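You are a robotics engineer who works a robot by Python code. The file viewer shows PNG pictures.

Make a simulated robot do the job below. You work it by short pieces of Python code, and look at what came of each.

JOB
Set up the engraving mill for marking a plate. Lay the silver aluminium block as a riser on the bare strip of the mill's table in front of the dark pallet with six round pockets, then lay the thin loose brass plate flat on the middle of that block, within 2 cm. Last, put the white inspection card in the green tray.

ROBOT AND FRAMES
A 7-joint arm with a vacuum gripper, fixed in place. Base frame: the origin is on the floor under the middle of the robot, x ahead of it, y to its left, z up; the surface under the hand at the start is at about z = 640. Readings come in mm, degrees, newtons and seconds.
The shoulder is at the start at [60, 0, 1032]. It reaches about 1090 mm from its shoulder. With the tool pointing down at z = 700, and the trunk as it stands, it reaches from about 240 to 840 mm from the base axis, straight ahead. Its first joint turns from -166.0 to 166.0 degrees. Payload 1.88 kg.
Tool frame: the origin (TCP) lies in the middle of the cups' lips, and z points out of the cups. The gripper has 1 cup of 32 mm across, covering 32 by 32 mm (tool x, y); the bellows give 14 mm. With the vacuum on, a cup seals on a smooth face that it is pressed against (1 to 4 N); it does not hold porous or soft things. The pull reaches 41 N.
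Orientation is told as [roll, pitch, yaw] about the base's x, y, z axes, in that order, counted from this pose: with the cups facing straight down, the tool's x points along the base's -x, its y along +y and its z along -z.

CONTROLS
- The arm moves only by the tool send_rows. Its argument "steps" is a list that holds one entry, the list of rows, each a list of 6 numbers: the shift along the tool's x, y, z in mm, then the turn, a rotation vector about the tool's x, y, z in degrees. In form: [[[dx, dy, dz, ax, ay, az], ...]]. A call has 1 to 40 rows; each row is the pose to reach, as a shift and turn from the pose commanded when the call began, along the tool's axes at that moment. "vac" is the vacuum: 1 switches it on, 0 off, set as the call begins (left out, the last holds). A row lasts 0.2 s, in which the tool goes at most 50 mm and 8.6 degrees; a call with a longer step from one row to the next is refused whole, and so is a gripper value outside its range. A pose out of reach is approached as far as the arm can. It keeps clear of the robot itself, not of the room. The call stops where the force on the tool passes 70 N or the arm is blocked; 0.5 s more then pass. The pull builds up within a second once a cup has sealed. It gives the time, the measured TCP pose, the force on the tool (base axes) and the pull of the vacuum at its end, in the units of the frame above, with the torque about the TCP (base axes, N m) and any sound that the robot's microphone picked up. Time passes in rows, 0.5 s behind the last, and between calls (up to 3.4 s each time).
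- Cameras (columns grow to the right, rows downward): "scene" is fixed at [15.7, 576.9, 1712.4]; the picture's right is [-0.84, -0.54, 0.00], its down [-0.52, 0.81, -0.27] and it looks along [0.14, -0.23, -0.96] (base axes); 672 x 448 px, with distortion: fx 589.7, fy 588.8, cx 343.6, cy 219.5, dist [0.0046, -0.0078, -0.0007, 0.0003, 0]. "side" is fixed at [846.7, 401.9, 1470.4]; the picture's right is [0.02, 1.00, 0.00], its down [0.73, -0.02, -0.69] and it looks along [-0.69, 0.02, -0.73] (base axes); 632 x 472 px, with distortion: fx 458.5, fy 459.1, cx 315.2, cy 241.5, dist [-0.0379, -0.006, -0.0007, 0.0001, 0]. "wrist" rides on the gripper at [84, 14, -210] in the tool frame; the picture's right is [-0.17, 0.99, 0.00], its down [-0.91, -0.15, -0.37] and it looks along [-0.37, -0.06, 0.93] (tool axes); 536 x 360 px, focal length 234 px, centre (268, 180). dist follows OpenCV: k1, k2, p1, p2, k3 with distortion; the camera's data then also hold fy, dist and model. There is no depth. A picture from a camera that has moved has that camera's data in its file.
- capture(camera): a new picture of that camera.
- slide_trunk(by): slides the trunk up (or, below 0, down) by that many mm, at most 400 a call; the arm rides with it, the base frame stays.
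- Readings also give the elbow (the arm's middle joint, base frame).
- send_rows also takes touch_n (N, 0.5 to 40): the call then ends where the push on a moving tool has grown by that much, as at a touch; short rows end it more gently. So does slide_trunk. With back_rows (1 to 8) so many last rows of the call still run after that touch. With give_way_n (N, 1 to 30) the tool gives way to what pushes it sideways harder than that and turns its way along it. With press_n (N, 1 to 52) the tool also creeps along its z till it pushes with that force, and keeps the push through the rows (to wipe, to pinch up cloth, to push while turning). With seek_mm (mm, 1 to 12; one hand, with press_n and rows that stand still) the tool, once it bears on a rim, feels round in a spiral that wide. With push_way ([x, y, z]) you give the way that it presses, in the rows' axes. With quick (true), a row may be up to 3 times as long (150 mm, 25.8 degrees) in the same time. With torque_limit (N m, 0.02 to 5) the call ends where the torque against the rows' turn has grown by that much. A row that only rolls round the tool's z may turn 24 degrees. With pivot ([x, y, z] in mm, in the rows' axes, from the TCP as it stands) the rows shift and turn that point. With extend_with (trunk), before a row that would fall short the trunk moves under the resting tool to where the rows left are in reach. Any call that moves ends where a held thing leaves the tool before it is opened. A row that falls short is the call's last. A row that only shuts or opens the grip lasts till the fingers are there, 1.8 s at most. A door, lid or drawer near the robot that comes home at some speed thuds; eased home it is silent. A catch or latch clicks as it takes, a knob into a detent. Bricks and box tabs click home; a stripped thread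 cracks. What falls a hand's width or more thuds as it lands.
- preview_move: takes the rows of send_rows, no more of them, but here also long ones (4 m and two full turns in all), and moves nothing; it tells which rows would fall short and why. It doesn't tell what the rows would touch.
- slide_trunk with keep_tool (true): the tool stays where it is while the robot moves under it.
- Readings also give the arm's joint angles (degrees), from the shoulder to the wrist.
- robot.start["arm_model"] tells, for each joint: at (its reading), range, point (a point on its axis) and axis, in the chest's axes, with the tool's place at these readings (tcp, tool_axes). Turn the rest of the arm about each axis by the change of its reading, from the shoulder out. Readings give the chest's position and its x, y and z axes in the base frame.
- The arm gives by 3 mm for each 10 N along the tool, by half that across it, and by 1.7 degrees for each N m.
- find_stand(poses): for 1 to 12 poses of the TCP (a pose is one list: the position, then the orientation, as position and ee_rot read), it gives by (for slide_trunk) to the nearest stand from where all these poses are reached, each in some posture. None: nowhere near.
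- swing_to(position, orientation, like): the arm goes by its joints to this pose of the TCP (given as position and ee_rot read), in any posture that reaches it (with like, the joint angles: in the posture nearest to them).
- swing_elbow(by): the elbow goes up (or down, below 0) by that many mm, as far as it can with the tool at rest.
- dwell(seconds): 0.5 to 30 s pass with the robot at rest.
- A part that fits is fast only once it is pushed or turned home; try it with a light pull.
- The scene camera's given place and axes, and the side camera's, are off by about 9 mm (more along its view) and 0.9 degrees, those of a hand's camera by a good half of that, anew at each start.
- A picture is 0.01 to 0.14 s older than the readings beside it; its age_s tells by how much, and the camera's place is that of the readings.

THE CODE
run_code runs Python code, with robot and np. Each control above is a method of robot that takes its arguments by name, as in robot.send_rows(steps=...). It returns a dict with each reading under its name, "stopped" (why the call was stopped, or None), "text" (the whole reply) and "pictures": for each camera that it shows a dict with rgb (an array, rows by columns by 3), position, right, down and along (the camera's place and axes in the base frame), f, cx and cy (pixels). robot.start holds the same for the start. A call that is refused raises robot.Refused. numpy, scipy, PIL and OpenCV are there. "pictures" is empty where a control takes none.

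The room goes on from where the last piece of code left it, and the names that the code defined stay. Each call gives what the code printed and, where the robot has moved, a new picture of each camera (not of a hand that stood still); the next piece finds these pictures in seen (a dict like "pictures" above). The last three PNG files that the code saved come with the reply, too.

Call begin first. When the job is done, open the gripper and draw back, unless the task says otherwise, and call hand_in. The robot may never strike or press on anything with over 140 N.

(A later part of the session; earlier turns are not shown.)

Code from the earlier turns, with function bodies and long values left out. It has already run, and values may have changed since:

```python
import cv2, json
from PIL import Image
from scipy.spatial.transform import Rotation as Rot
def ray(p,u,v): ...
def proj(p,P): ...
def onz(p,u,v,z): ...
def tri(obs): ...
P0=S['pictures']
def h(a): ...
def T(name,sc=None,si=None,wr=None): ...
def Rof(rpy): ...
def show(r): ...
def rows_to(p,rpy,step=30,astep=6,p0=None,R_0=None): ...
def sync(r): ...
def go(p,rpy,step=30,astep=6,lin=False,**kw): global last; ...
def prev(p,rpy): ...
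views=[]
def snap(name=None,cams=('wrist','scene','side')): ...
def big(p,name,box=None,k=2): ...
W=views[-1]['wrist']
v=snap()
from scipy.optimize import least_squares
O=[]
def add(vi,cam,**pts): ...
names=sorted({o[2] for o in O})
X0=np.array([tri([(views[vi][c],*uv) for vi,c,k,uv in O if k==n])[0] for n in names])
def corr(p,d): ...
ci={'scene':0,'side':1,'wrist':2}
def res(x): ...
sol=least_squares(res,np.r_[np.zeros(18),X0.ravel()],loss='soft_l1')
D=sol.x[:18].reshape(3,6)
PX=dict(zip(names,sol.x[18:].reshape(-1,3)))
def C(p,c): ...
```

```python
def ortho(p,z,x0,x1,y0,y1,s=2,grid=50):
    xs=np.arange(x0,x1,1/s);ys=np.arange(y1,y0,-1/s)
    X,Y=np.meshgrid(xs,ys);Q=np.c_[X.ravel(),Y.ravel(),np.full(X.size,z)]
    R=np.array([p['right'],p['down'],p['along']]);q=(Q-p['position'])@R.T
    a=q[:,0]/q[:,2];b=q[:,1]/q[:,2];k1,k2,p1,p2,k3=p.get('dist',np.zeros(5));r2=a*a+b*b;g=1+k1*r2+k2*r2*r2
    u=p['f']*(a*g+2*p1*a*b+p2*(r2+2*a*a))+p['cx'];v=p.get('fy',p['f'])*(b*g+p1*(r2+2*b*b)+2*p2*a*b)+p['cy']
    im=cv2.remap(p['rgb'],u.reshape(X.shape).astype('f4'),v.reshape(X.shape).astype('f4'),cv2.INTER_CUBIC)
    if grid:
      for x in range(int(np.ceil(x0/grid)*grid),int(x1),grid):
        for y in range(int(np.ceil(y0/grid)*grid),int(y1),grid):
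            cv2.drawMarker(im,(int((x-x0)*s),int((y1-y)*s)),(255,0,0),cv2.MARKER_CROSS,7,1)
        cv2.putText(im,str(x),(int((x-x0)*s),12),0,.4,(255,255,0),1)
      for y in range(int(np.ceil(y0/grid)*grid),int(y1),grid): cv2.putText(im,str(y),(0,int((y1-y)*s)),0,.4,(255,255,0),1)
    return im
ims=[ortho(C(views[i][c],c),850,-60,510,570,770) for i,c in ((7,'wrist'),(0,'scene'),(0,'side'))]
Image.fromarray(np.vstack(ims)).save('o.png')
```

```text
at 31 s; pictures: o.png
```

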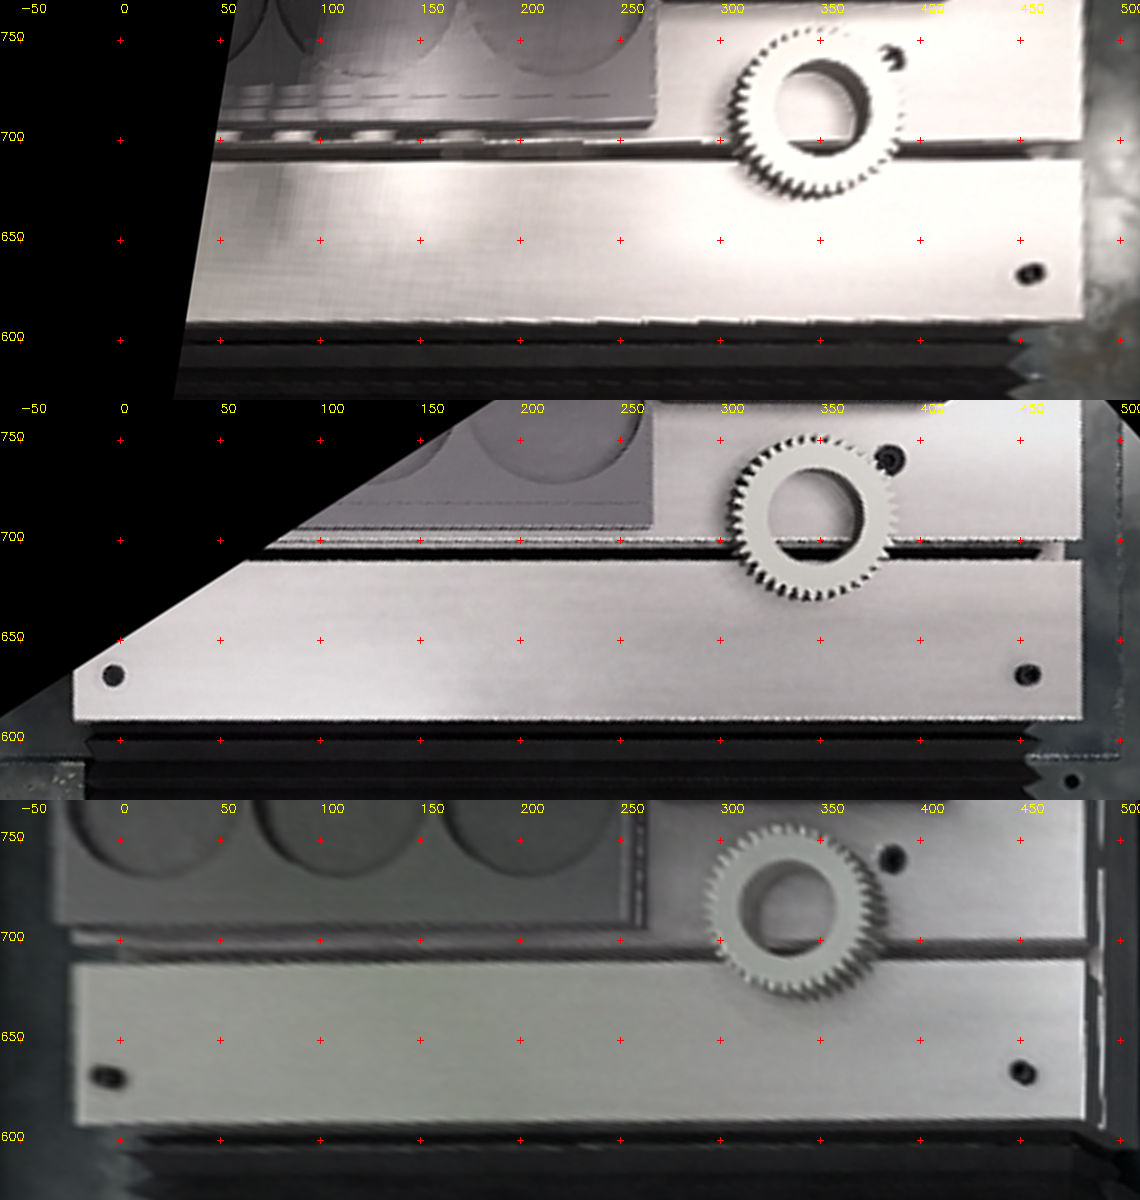

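```python
go([203,400,830],[0,0,-28.6])
prev([203,338,655],[0,0,-28.6])
go([203,338,700],[0,0,-28.6],step=20);v=snap()
def mark(p,pts,name,k=2,box=None):
    im=np.array(Image.fromarray(p['rgb']).resize((p['rgb'].shape[1]*k,p['rgb'].shape[0]*k),Image.LANCZOS))
    for q in proj(p,np.array(pts,float)): cv2.drawMarker(im,(int(round((q[0]+.5)*k-.5)),int(round((q[1]+.5)*k-.5))),(255,0,0),cv2.MARKER_CROSS,9,1)
    im=Image.fromarray(im)
    if box: im=im.crop([b*k for b in box])
    im.save(name)
mark(C(v['wrist'],'wrist'),[PX['b%d'%i] for i in (1,2,3,4)]+[[203,338,663]],'w1.png',k=4,box=(150,70,390,270))
```

```text
{'stopped': None, 'time_s': 33.6, 'position': [204.7, 399.8, 831.4], 'ee_rot': [-0.2, -0.1, -28.4], 'force': [1.0, -0.5, -0.8], 'moment': [-0.01, 0.01, 0.02], 'pull': 0.1, 'joint angles': [-70.2, 2.9, 25.4, 109.4, -13.3, 49.5, 85.7], 'elbow': [108.2, 133.3, 1396.2]}
every row is in reach
{'stopped': None, 'time_s': 36.7, 'position': [204.4, 336.9, 700.0], 'ee_rot': [-0.2, -0.1, -28.4], 'force': [-0.3, -0.2, 0.5], 'moment': [-0.01, 0.05, -0.01], 'pull': 0.0, 'joint angles': [-66.9, 6.8, 38.2, 113.8, -6.8, 24.7, 89.4], 'elbow': [136.4, 177.8, 1348.3]}
at 37 s; pictures: scene, wrist, side, w1.png
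```

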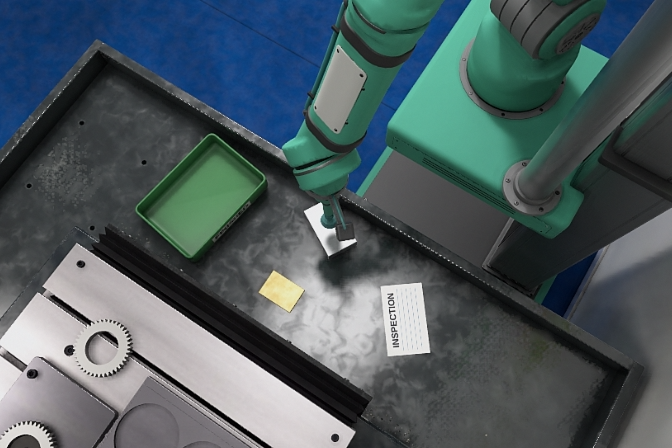

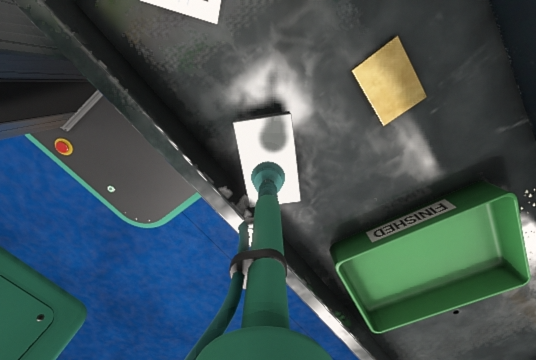

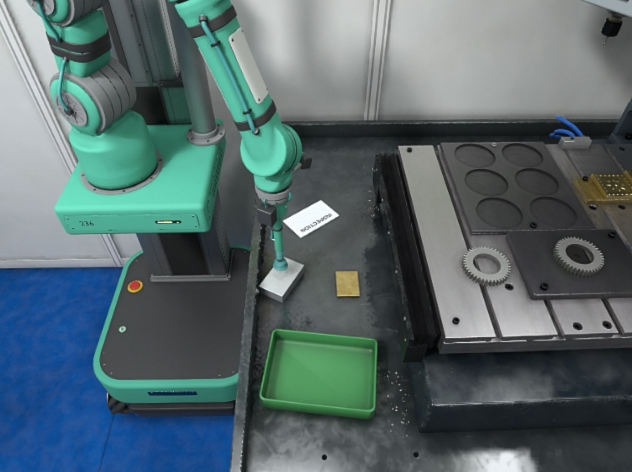

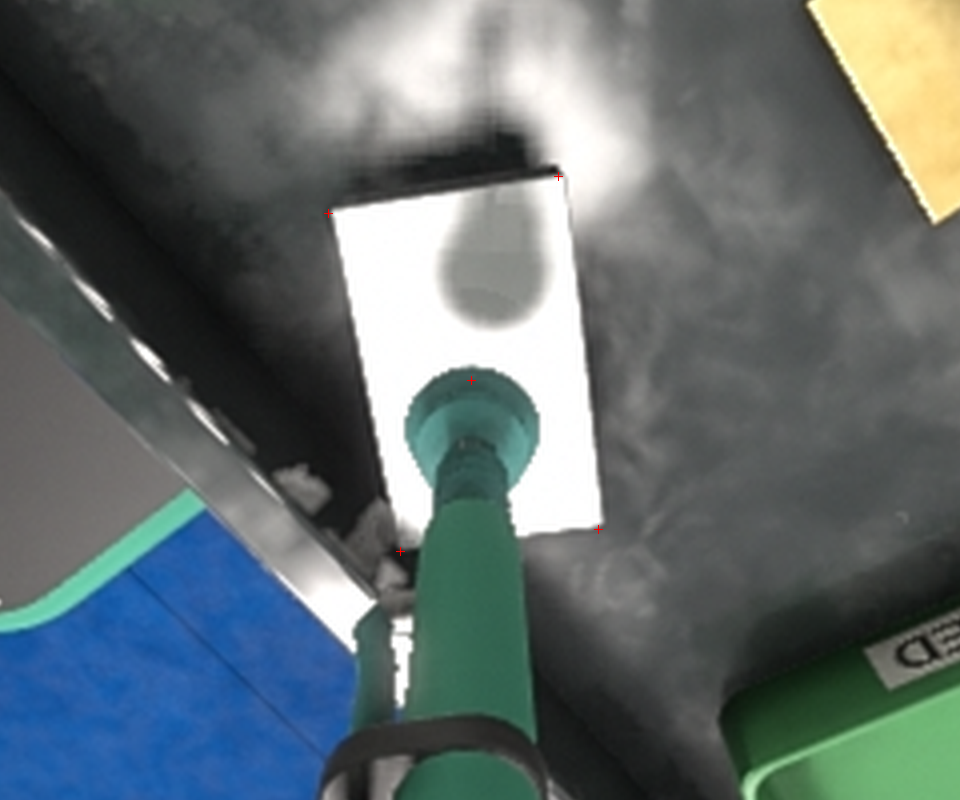

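```python
def crop(p,P,r=25,k=8):
    u,v_=proj(p,P)[0];im=Image.fromarray(p['rgb']).crop((int(u-r),int(v_-r),int(u+r),int(v_+r)));return np.array(im.resize((2*r*k,2*r*k),Image.BICUBIC))
L=[crop(C(views[i][c],c),PX['b1']) for i,c in ((0,'scene'),(0,'side'),(1,'wrist'),(3,'wrist'),(4,'wrist'),(8,'wrist'))]
Image.fromarray(np.vstack([np.hstack(L[:3]),np.hstack(L[3:])])).save('z.png')
```

```text
at 37 s; pictures: z.png
```

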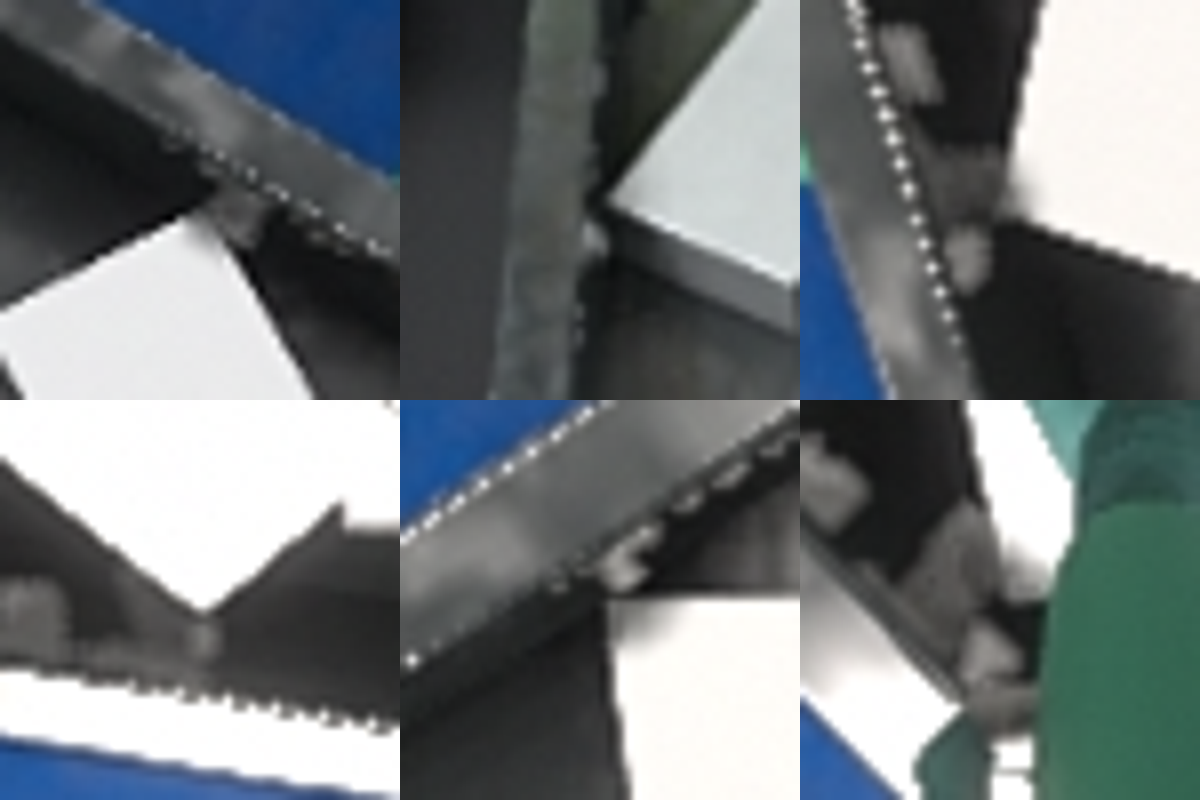

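```python
go([203.3,338.6,675],[0,0,-28.6],step=10)
r=go([203.3,338.6,650],[0,0,-28.6],step=2,lin=True,touch_n=3.5);print(r['text'])
r=robot.send_rows(steps=[[[0]*6]*5],vac=1);sync(r);show(r)
```

```text
{'stopped': None, 'time_s': 38.2, 'position': [203.7, 338.6, 674.7], 'ee_rot': [0.4, 0.0, -28.8], 'force': [0.5, 0.5, 0.0], 'moment': [-0.01, 0.03, 0.01], 'pull': 0.1, 'joint angles': [-67.2, 9.5, 40.6, 112.0, -5.5, 20.3, 91.2], 'elbow': [141.2, 195.3, 1331.5]}
{'stopped': "stopped in row 12: the force on the tool changed by as much as was asked; the commanded pose now lies on the row's line, as far along as the tool got", 'time_s': 41.2, 'position': [202.7, 339.8, 657.8], 'ee_rot': [0.0, 0.1, -28.3], 'force': [-1.5, -0.3, 3.2], 'moment': [0.02, -0.05, -0.01], 'pull': 0.0, 'joint angles': [-67.0, 11.8, 41.7, 110.4, -4.2, 18.7, 90.2], 'elbow': [146.0, 204.7, 1320.8]}
time_s: 41.2
position: [202.7, 339.8, 657.8]
ee_rot: [0.0, 0.1, -28.3]
force: [-1.5, -0.3, 3.2]
moment: [0.02, -0.05, -0.01]
pull: 0.0
joint angles: [-67.0, 11.8, 41.7, 110.4, -4.2, 18.7, 90.2]
elbow: [146.0, 204.7, 1320.8]
joints allow a turn about the tool's z of: [80.0, -260.0]
trunk travel left (down, up): [-484.0, 106.0]
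chest position: [0.1, 0.4, 1040.7]
chest axes: [[1.0, 0.0, 0.0002], [0.0, 1.0, -0.001], [-0.0002, 0.001, 1.0]]
stopped in row 12: the force on the tool changed by as much as was asked; the commanded pose now lies on the row's line, as far along as the tool got
{'stopped': None, 'time_s': 42.7, 'position': [201.6, 338.2, 658.1], 'ee_rot': [0.0, 0.1, -28.3], 'force': [0.7, 2.0, 3.0], 'moment': [0.0, -0.05, -0.03], 'pull': 40.7, 'joint angles': [-67.1, 11.8, 41.7, 110.4, -4.3, 18.6, 90.4], 'elbow': [146.0, 204.7, 1320.8]}
at 43 s; pictures: scene, wrist, side
```

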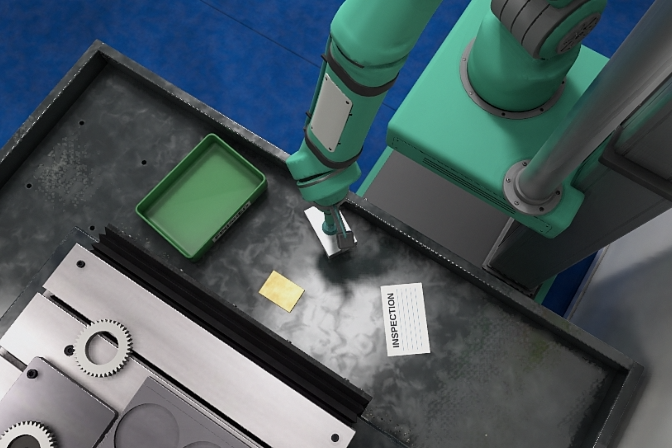

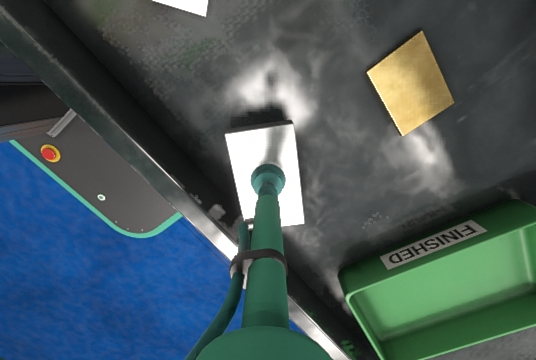

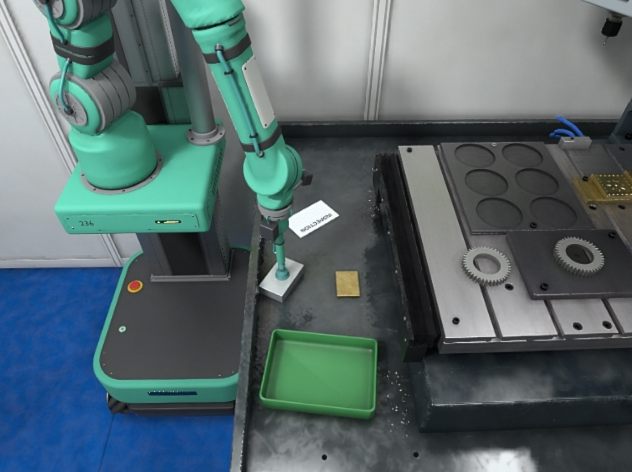

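```python
go([202,341,675],[0,0,-28.3],step=3)
go([202,360,740],[0,0,-28.3],step=12)
r=robot.dwell(seconds=1);show(r)
v=snap();big(v['wrist'],'w1.png',box=(150,70,390,270),k=4)
```

```text
{'stopped': None, 'time_s': 45.0, 'position': [203.2, 341.8, 674.0], 'ee_rot': [0.0, 0.1, -28.3], 'force': [-0.1, 0.7, -4.0], 'moment': [0.03, 0.01, 0.03], 'pull': 41.1, 'joint angles': [-67.1, 10.1, 40.4, 111.3, -4.9, 21.1, 89.7], 'elbow': [141.9, 195.2, 1333.7]}
{'stopped': None, 'time_s': 47.5, 'position': [201.5, 361.1, 740.7], 'ee_rot': [0.0, 0.1, -28.3], 'force': [0.3, 0.1, -3.9], 'moment': [0.0, 0.01, 0.0], 'pull': 41.0, 'joint angles': [-68.4, 4.8, 34.7, 112.6, -8.0, 32.3, 88.3], 'elbow': [122.5, 161.6, 1368.5]}
{'stopped': None, 'time_s': 48.5, 'position': [201.5, 361.0, 740.5], 'ee_rot': [-0.1, 0.1, -28.3], 'force': [1.0, 0.1, -4.0], 'moment': [-0.01, -0.01, -0.02], 'pull': 40.6, 'joint angles': [-68.4, 4.8, 34.7, 112.6, -8.0, 32.3, 88.3], 'elbow': [122.5, 161.6, 1368.5]}
at 48 s; pictures: scene, wrist, side, w1.png
```

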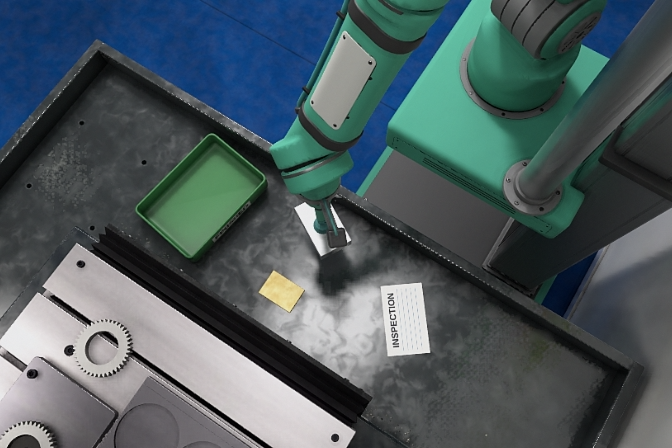

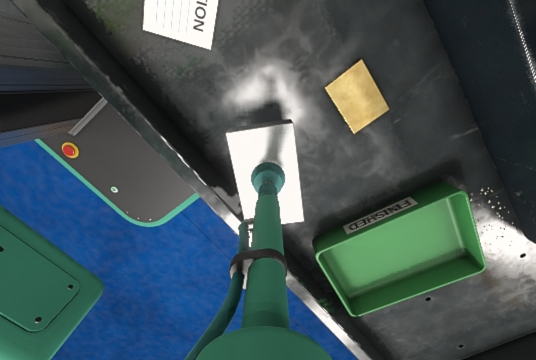

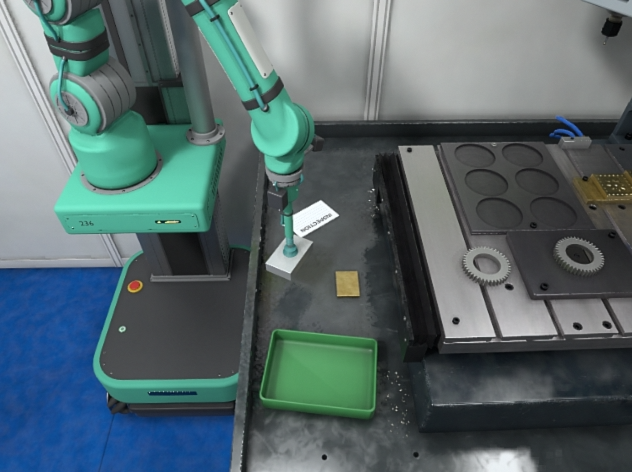

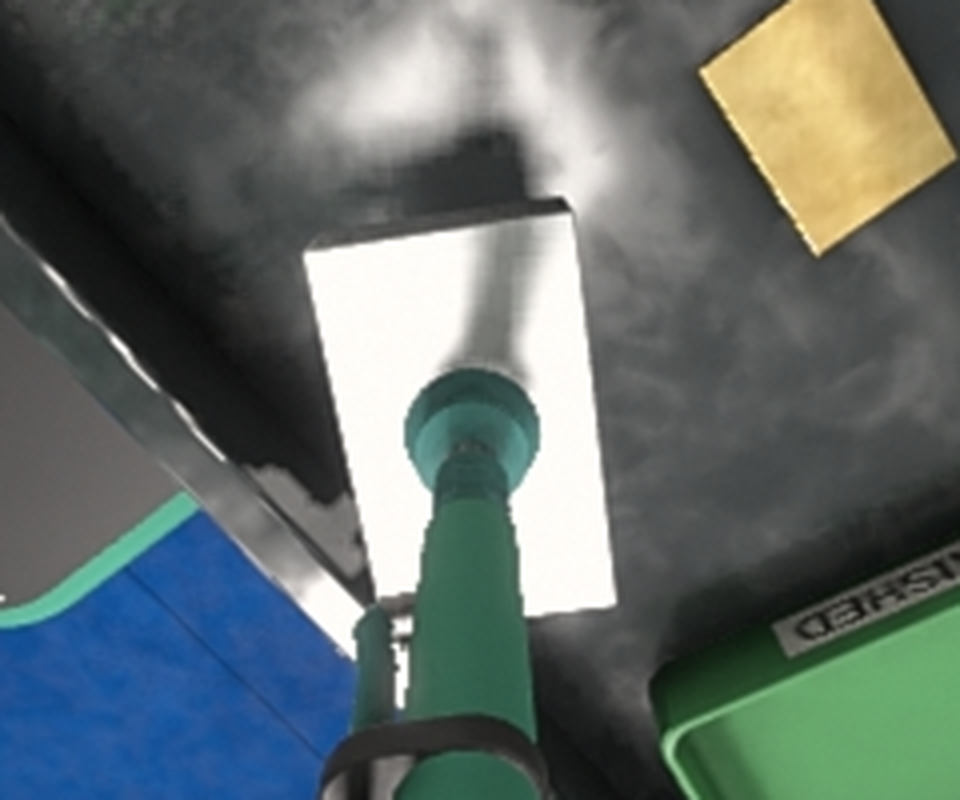

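```python
Wc=C(v['wrist'],'wrist');Rc=Rof(v['rpy'])
def hk(a,box=(150,70),k=4): return ((a[0]+.5)/k-.5+box[0],(a[1]+.5)/k-.5+box[1])
for dz in (0,2,4):
    Q=np.array([onz(Wc,*hk(a),v['pos'][2]+dz) for a in ((304,254),(572,211),(616,605))])
    print(dz,np.linalg.norm(Q[0]-Q[1]),np.linalg.norm(Q[2]-Q[1]),Rc.T@((Q[0]+Q[2])/2-v['pos']),np.degrees(np.arctan2(*(Q[2]-Q[1])[1::-1])))
go([190,440,940],[0,0,-15],step=20)
prev([120,650,870],[0,0,0])
go([120,650,935],[0,0,0],step=20)
v=snap();big(v['wrist'],'w1.png')
```

```text
0 59.119713743644404 100.15568232087395 [-1.76 -1.89 -0.  ] -28.744910633608967
2 58.54391340390808 99.18020946664203 [-0.93 -1.74 -2.  ] -28.744910633608953
4 57.96811306417175 98.20473661241012 [-0.1  -1.59 -4.  ] -28.74491063360897
{'stopped': None, 'time_s': 52.4, 'position': [189.9, 439.3, 939.7], 'ee_rot': [0.1, -0.2, -15.3], 'force': [-0.5, -1.3, -4.1], 'moment': [0.01, 0.02, 0.0], 'pull': 41.1, 'joint angles': [-73.7, 1.9, 17.9, 101.9, -19.2, 68.5, 70.5], 'elbow': [91.4, 103.6, 1412.2]}
every row is in reach
{'stopped': None, 'time_s': 56.5, 'position': [120.4, 652.3, 933.4], 'ee_rot': [0.1, 0.1, -0.2], 'force': [-0.1, -0.7, -4.8], 'moment': [0.01, 0.0, 0.0], 'pull': 41.0, 'joint angles': [-84.8, 34.6, 8.5, 65.1, -24.6, 85.1, 60.2], 'elbow': [82.4, 275.7, 1319.3]}
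at 56 s; pictures: scene, wrist, side, w1.png
```

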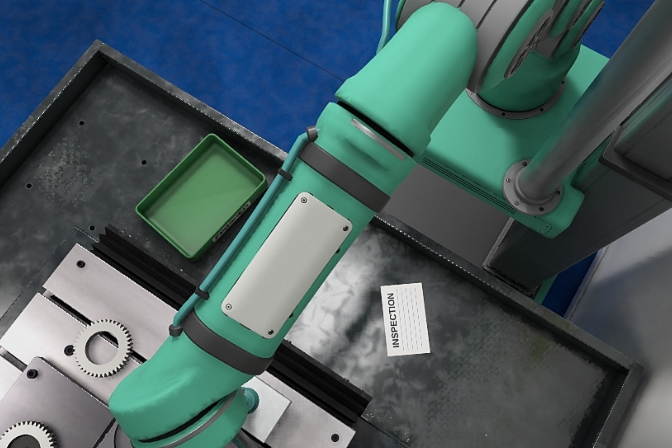

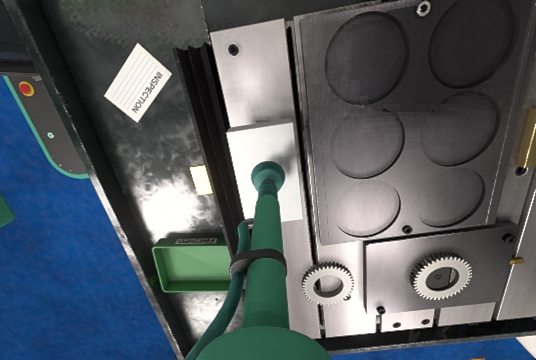

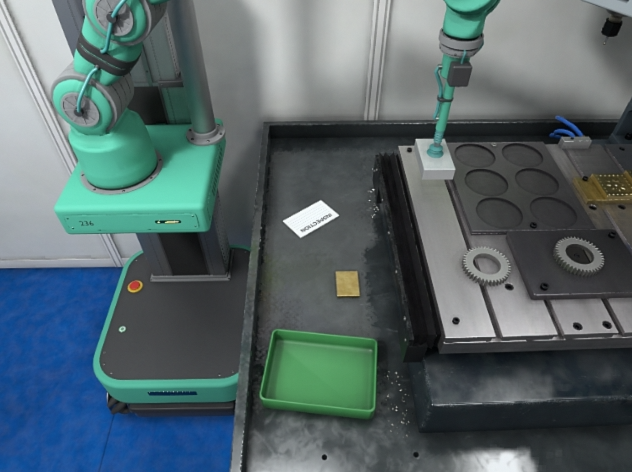

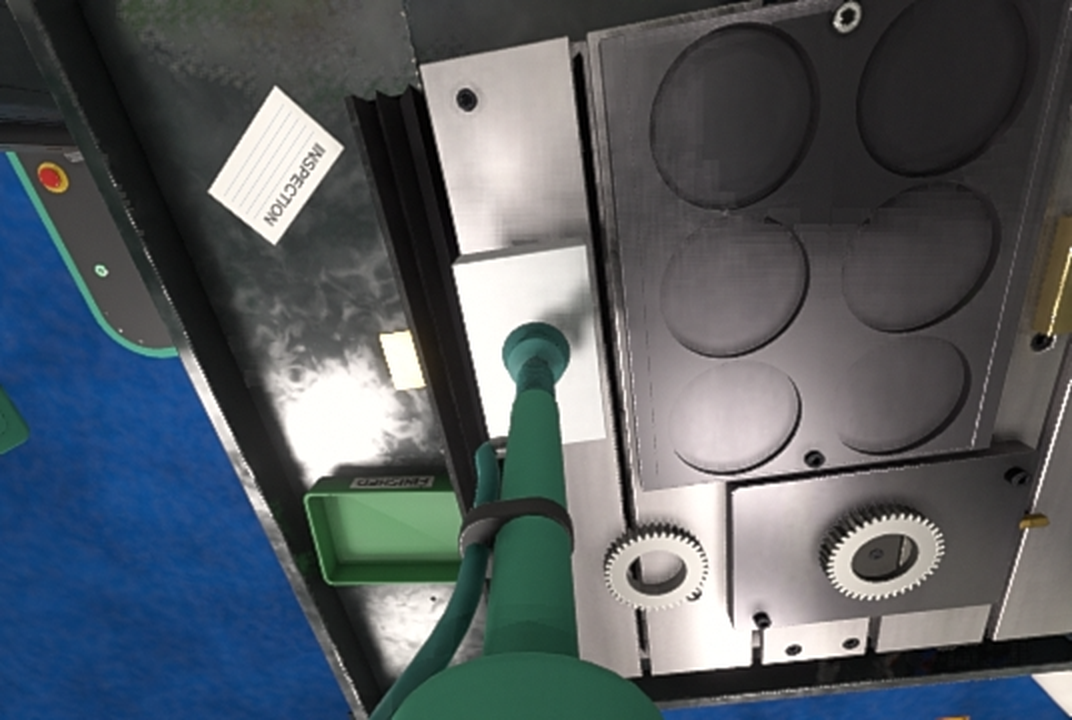

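```python
go([119,651.5,888],[0,0,0.3],step=10)
v=snap()
Image.fromarray(ortho(C(v['wrist'],'wrist'),849,-40,300,580,760,s=3)).save('o.png')
r=go([119,651.5,858],[0,0,0.3],step=1.5,lin=True,touch_n=5)
r=robot.dwell(seconds=1);show(r)
```

```text
{'stopped': None, 'time_s': 58.4, 'position': [117.7, 649.0, 887.8], 'ee_rot': [-0.3, -0.2, 0.7], 'force': [-0.6, 1.5, -3.2], 'moment': [0.01, 0.0, 0.02], 'pull': 41.0, 'joint angles': [-85.0, 35.4, 11.2, 66.8, -22.6, 79.0, 62.0], 'elbow': [83.9, 284.3, 1311.5]}
{'stopped': "stopped in row 12: the force on the tool changed by as much as was asked; the commanded pose now lies on the row's line, as far along as the tool got", 'time_s': 61.3, 'position': [119.1, 650.2, 875.5], 'ee_rot': [-0.1, -0.1, 0.7], 'force': [0.2, -1.7, -3.5], 'moment': [0.02, 0.02, 0.01], 'pull': 40.5, 'joint angles': [-84.8, 35.6, 12.0, 67.1, -21.8, 77.2, 62.4], 'elbow': [85.9, 287.2, 1305.4]}
{'stopped': None, 'time_s': 62.3, 'position': [118.6, 650.6, 875.6], 'ee_rot': [-0.1, 0.0, 0.2], 'force': [-0.3, 0.8, -4.0], 'moment': [0.02, 0.01, 0.0], 'pull': 40.9, 'joint angles': [-84.8, 35.7, 11.9, 67.0, -21.8, 77.3, 62.8], 'elbow': [84.2, 288.1, 1307.8]}
at 62 s; pictures: scene, wrist, side, o.png
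```

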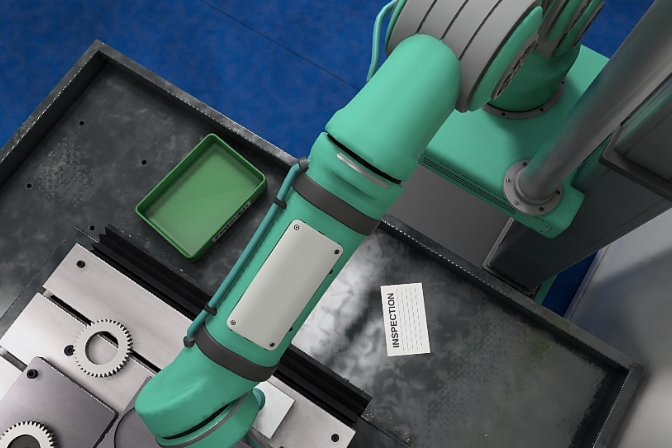

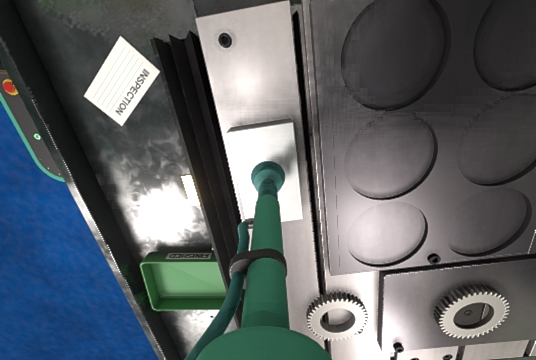

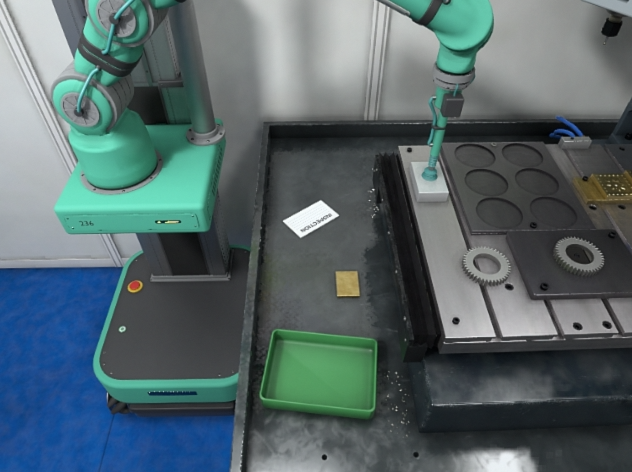

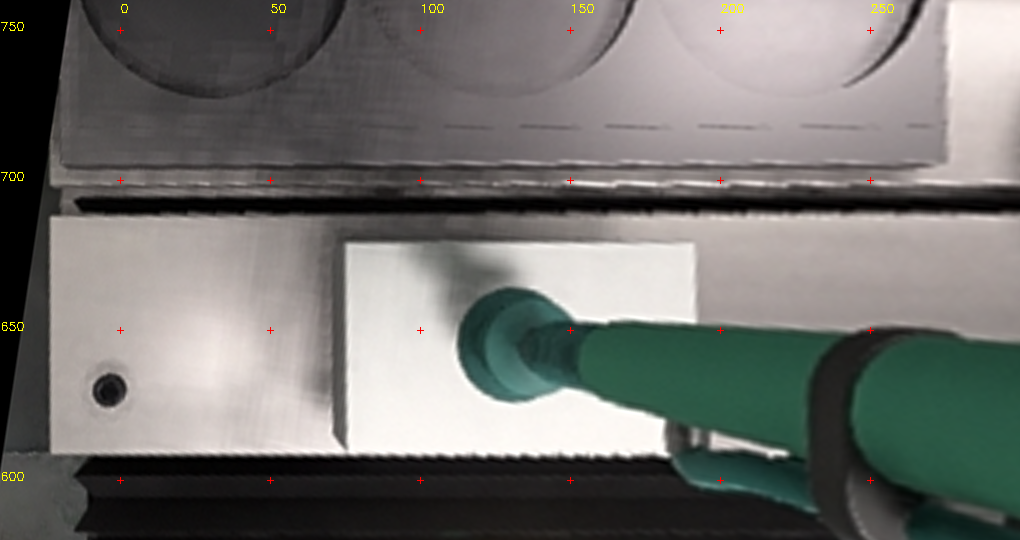

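```python
for i in range(8):
    r=robot.send_rows(steps=[[[0,0,0.5,0,0,0],[0,0,1,0,0,0]]+[[0,0,1,0,0,0]]*4]);sync(r);print(r['position'],r['force'],r['moment'],r['pull'],r['stopped'])
    if r['force'][2]>0.3: break
```

```text
[119.8, 649.8, 876.3] [0.1, 0.6, -1.7] [0.03, 0.03, 0.03] 40.5 None
[119.8, 649.6, 876.0] [0.9, 1.6, 1.6] [0.03, 0.04, -0.02] 40.2 None
at 65 s; pictures: scene, wrist, side
```

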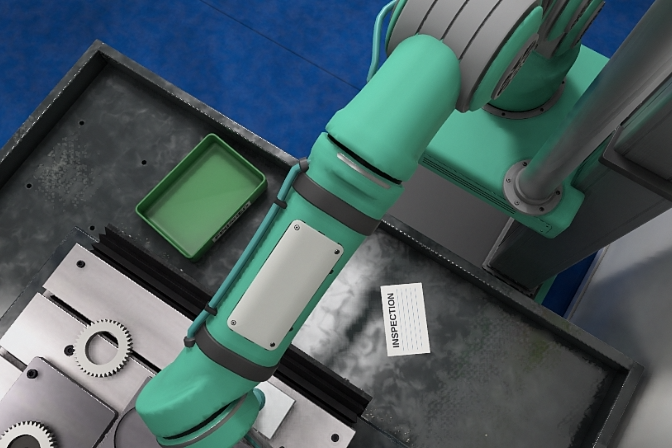

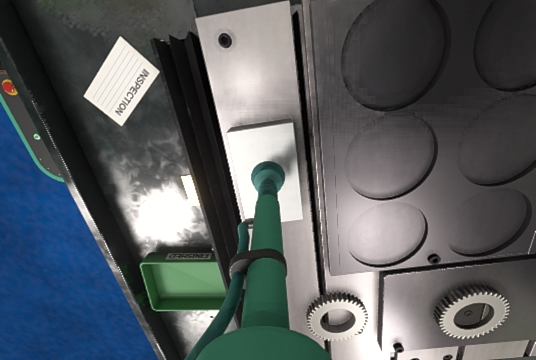

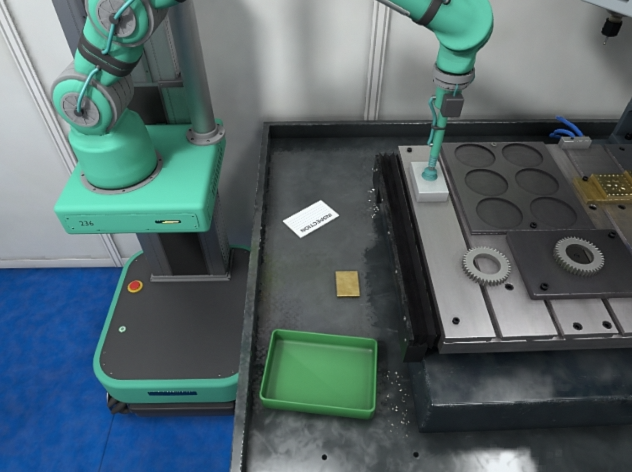

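```python
r=robot.send_rows(steps=[[[0]*6]*6],vac=0);sync(r);show(r)
go([119.8,649.8,895],[0,0,0.2],step=4)
go([170,640,950],[0,0,0],step=20)
v=snap();big(v['wrist'],'w1.png');vb=v
Image.fromarray(ortho(C(v['wrist'],'wrist'),875,-40,300,580,760,s=3)).save('o.png')
```

```text
{'stopped': None, 'time_s': 66.7, 'position': [118.7, 650.0, 873.2], 'ee_rot': [-0.2, -0.1, 0.2], 'force': [0.4, 0.1, 0.2], 'moment': [0.0, 0.0, -0.01], 'pull': 0.1, 'joint angles': [-84.8, 35.5, 12.1, 67.3, -21.7, 76.9, 63.1], 'elbow': [87.7, 284.2, 1306.3]}
{'stopped': None, 'time_s': 69.0, 'position': [120.7, 650.1, 895.6], 'ee_rot': [-0.2, -0.1, 0.2], 'force': [0.9, -0.2, -0.2], 'moment': [0.0, 0.0, 0.0], 'pull': 0.0, 'joint angles': [-84.7, 35.0, 11.0, 66.5, -22.8, 79.9, 61.9], 'elbow': [85.7, 286.5, 1312.3]}
{'stopped': None, 'time_s': 70.8, 'position': [169.8, 639.1, 950.4], 'ee_rot': [0.3, 0.4, 0.1], 'force': [-0.8, 0.1, 0.5], 'moment': [0.01, 0.0, -0.01], 'pull': 0.1, 'joint angles': [-80.1, 32.9, 8.3, 65.6, -24.8, 86.5, 54.6], 'elbow': [104.5, 264.7, 1330.7]}
at 71 s; pictures: scene, wrist, side, w1.png, o.png
```

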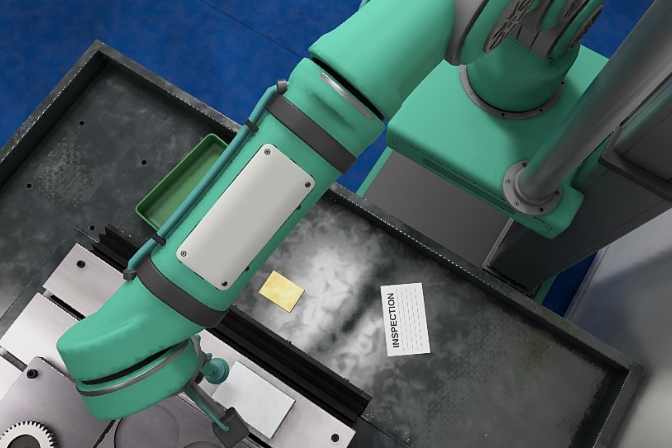

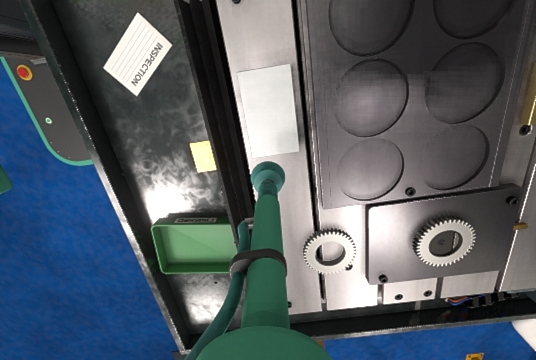

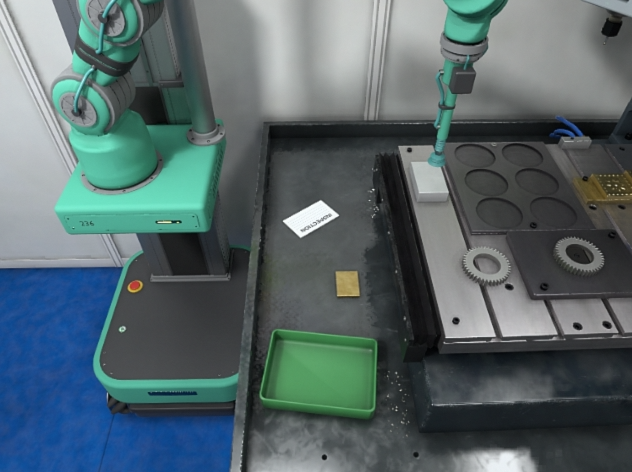

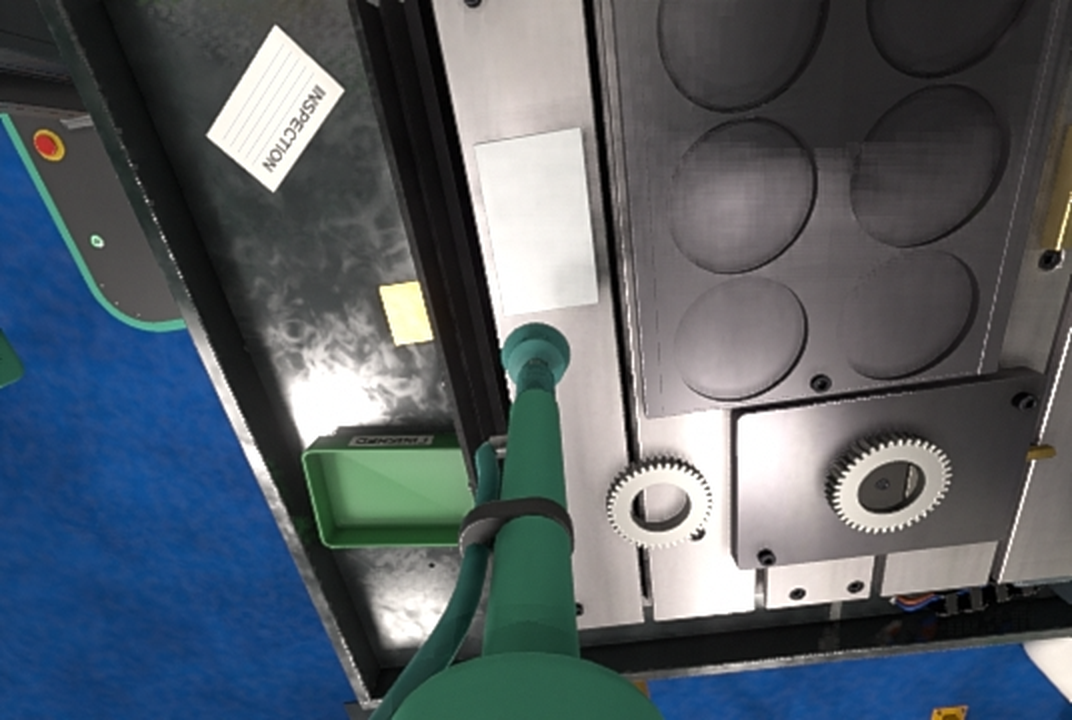

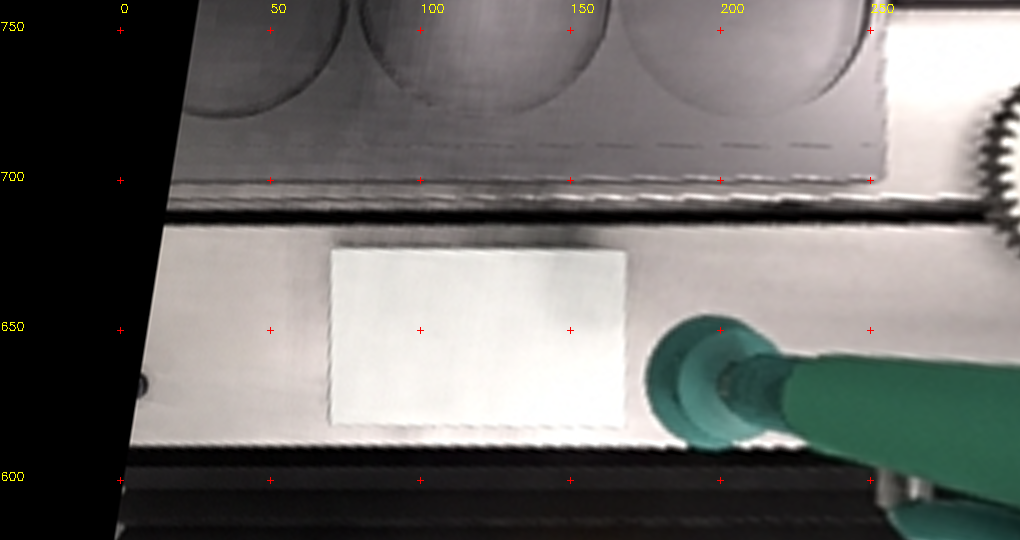

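```python
def TV(*obs):
    X,e=tri([(C(views[i][c],c),*h(a)) for i,c,a in obs]);print(X,np.round(e,1));return X
TV((1,'wrist',(841,246)),(2,'wrist',(857,326)),(3,'wrist',(821,41)),(4,'wrist',(728,580)))
TV((0,'scene',(217,448)),(5,'wrist',(271,472)))
TV((0,'scene',(745,795)),(0,'side',(752,309)))
go([214,470,950],[0,0,0],step=25)
prev([214,486,640],[0,0,0])
go([214,470,780],[0,0,0],step=25)
v=snap();big(v['wrist'],'w1.png')
```

```text
[158.43 565.09 807.03] [71.7 21.9 22.8 29.2]
[471.93 557.11 835.09] [6.4 6.4]
[-19.71 558.84 827.77] [0.2 0.2]
{'stopped': None, 'time_s': 73.3, 'position': [214.8, 470.8, 948.8], 'ee_rot': [-0.2, -0.2, 0.1], 'force': [0.0, -0.2, 0.2], 'moment': [0.01, -0.02, -0.03], 'pull': 0.2, 'joint angles': [-71.9, 6.6, 17.1, 94.5, -20.4, 72.6, 51.7], 'elbow': [103.0, 131.4, 1403.1]}
every row is in reach
{'stopped': None, 'time_s': 76.1, 'position': [214.2, 470.8, 780.0], 'ee_rot': [0.1, 0.1, 0.1], 'force': [0.8, 0.0, -0.1], 'moment': [0.03, 0.04, 0.01], 'pull': 0.0, 'joint angles': [-71.8, 14.5, 28.5, 96.2, -12.2, 47.4, 59.2], 'elbow': [130.0, 204.0, 1351.2]}
at 76 s; pictures: scene, wrist, side, w1.png
```

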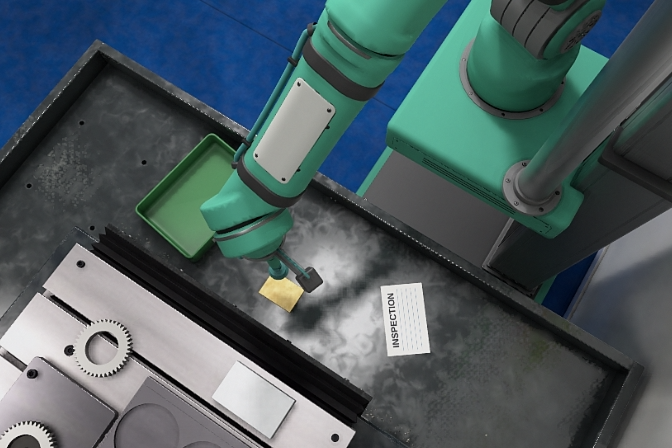

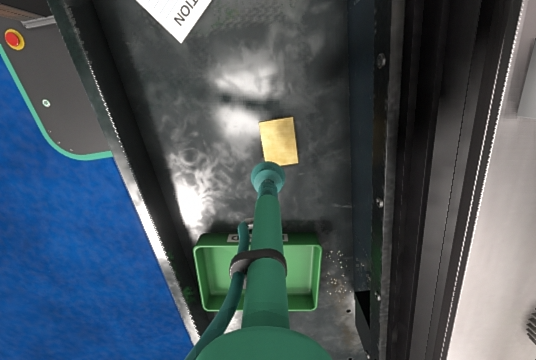

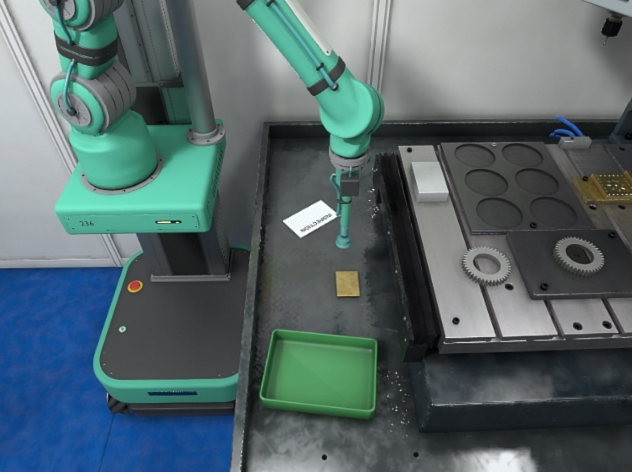

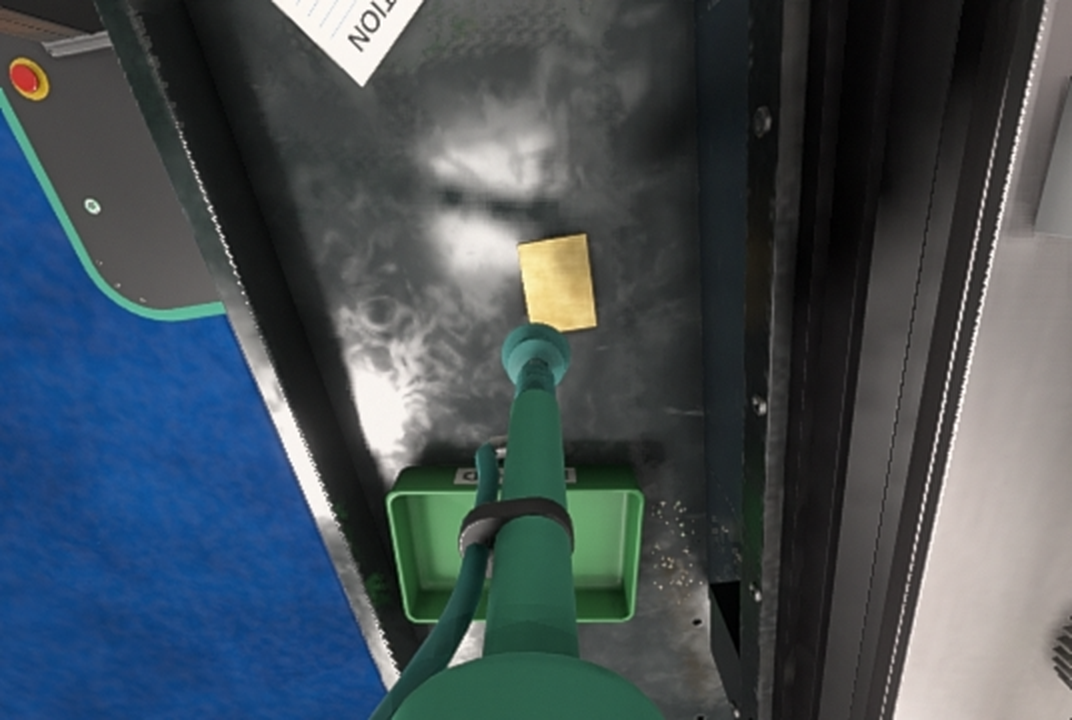

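```python
Wc=C(v['wrist'],'wrist')
Q=np.array([onz(Wc,*h(a),643.5) for a in ((517,244),(586,234),(596,326))]);print(Q,(Q[0]+Q[2])/2)
r=go([214,486,690],[0,0,0],step=12,touch_n=8)
v=snap();mark(C(v['wrist'],'wrist'),[PX['r%d'%i] for i in (1,2,3,4)]+[[214,486,644]],'w1.png',k=4,box=(150,70,390,270))
```

```text
[[179.83 460.11 643.5 ]
 [180.49 509.76 643.5 ]
 [249.96 509.47 643.5 ]] [214.9  484.79 643.5 ]
{'stopped': None, 'time_s': 80.5, 'position': [212.6, 486.9, 691.1], 'ee_rot': [0.1, 0.1, 0.2], 'force': [0.3, -0.1, -0.5], 'moment': [0.02, 0.01, -0.01], 'pull': 0.1, 'joint angles': [-72.4, 23.9, 32.7, 90.6, -9.5, 37.9, 62.3], 'elbow': [141.0, 251.7, 1298.2]}
at 80 s; pictures: scene, wrist, side, w1.png
```

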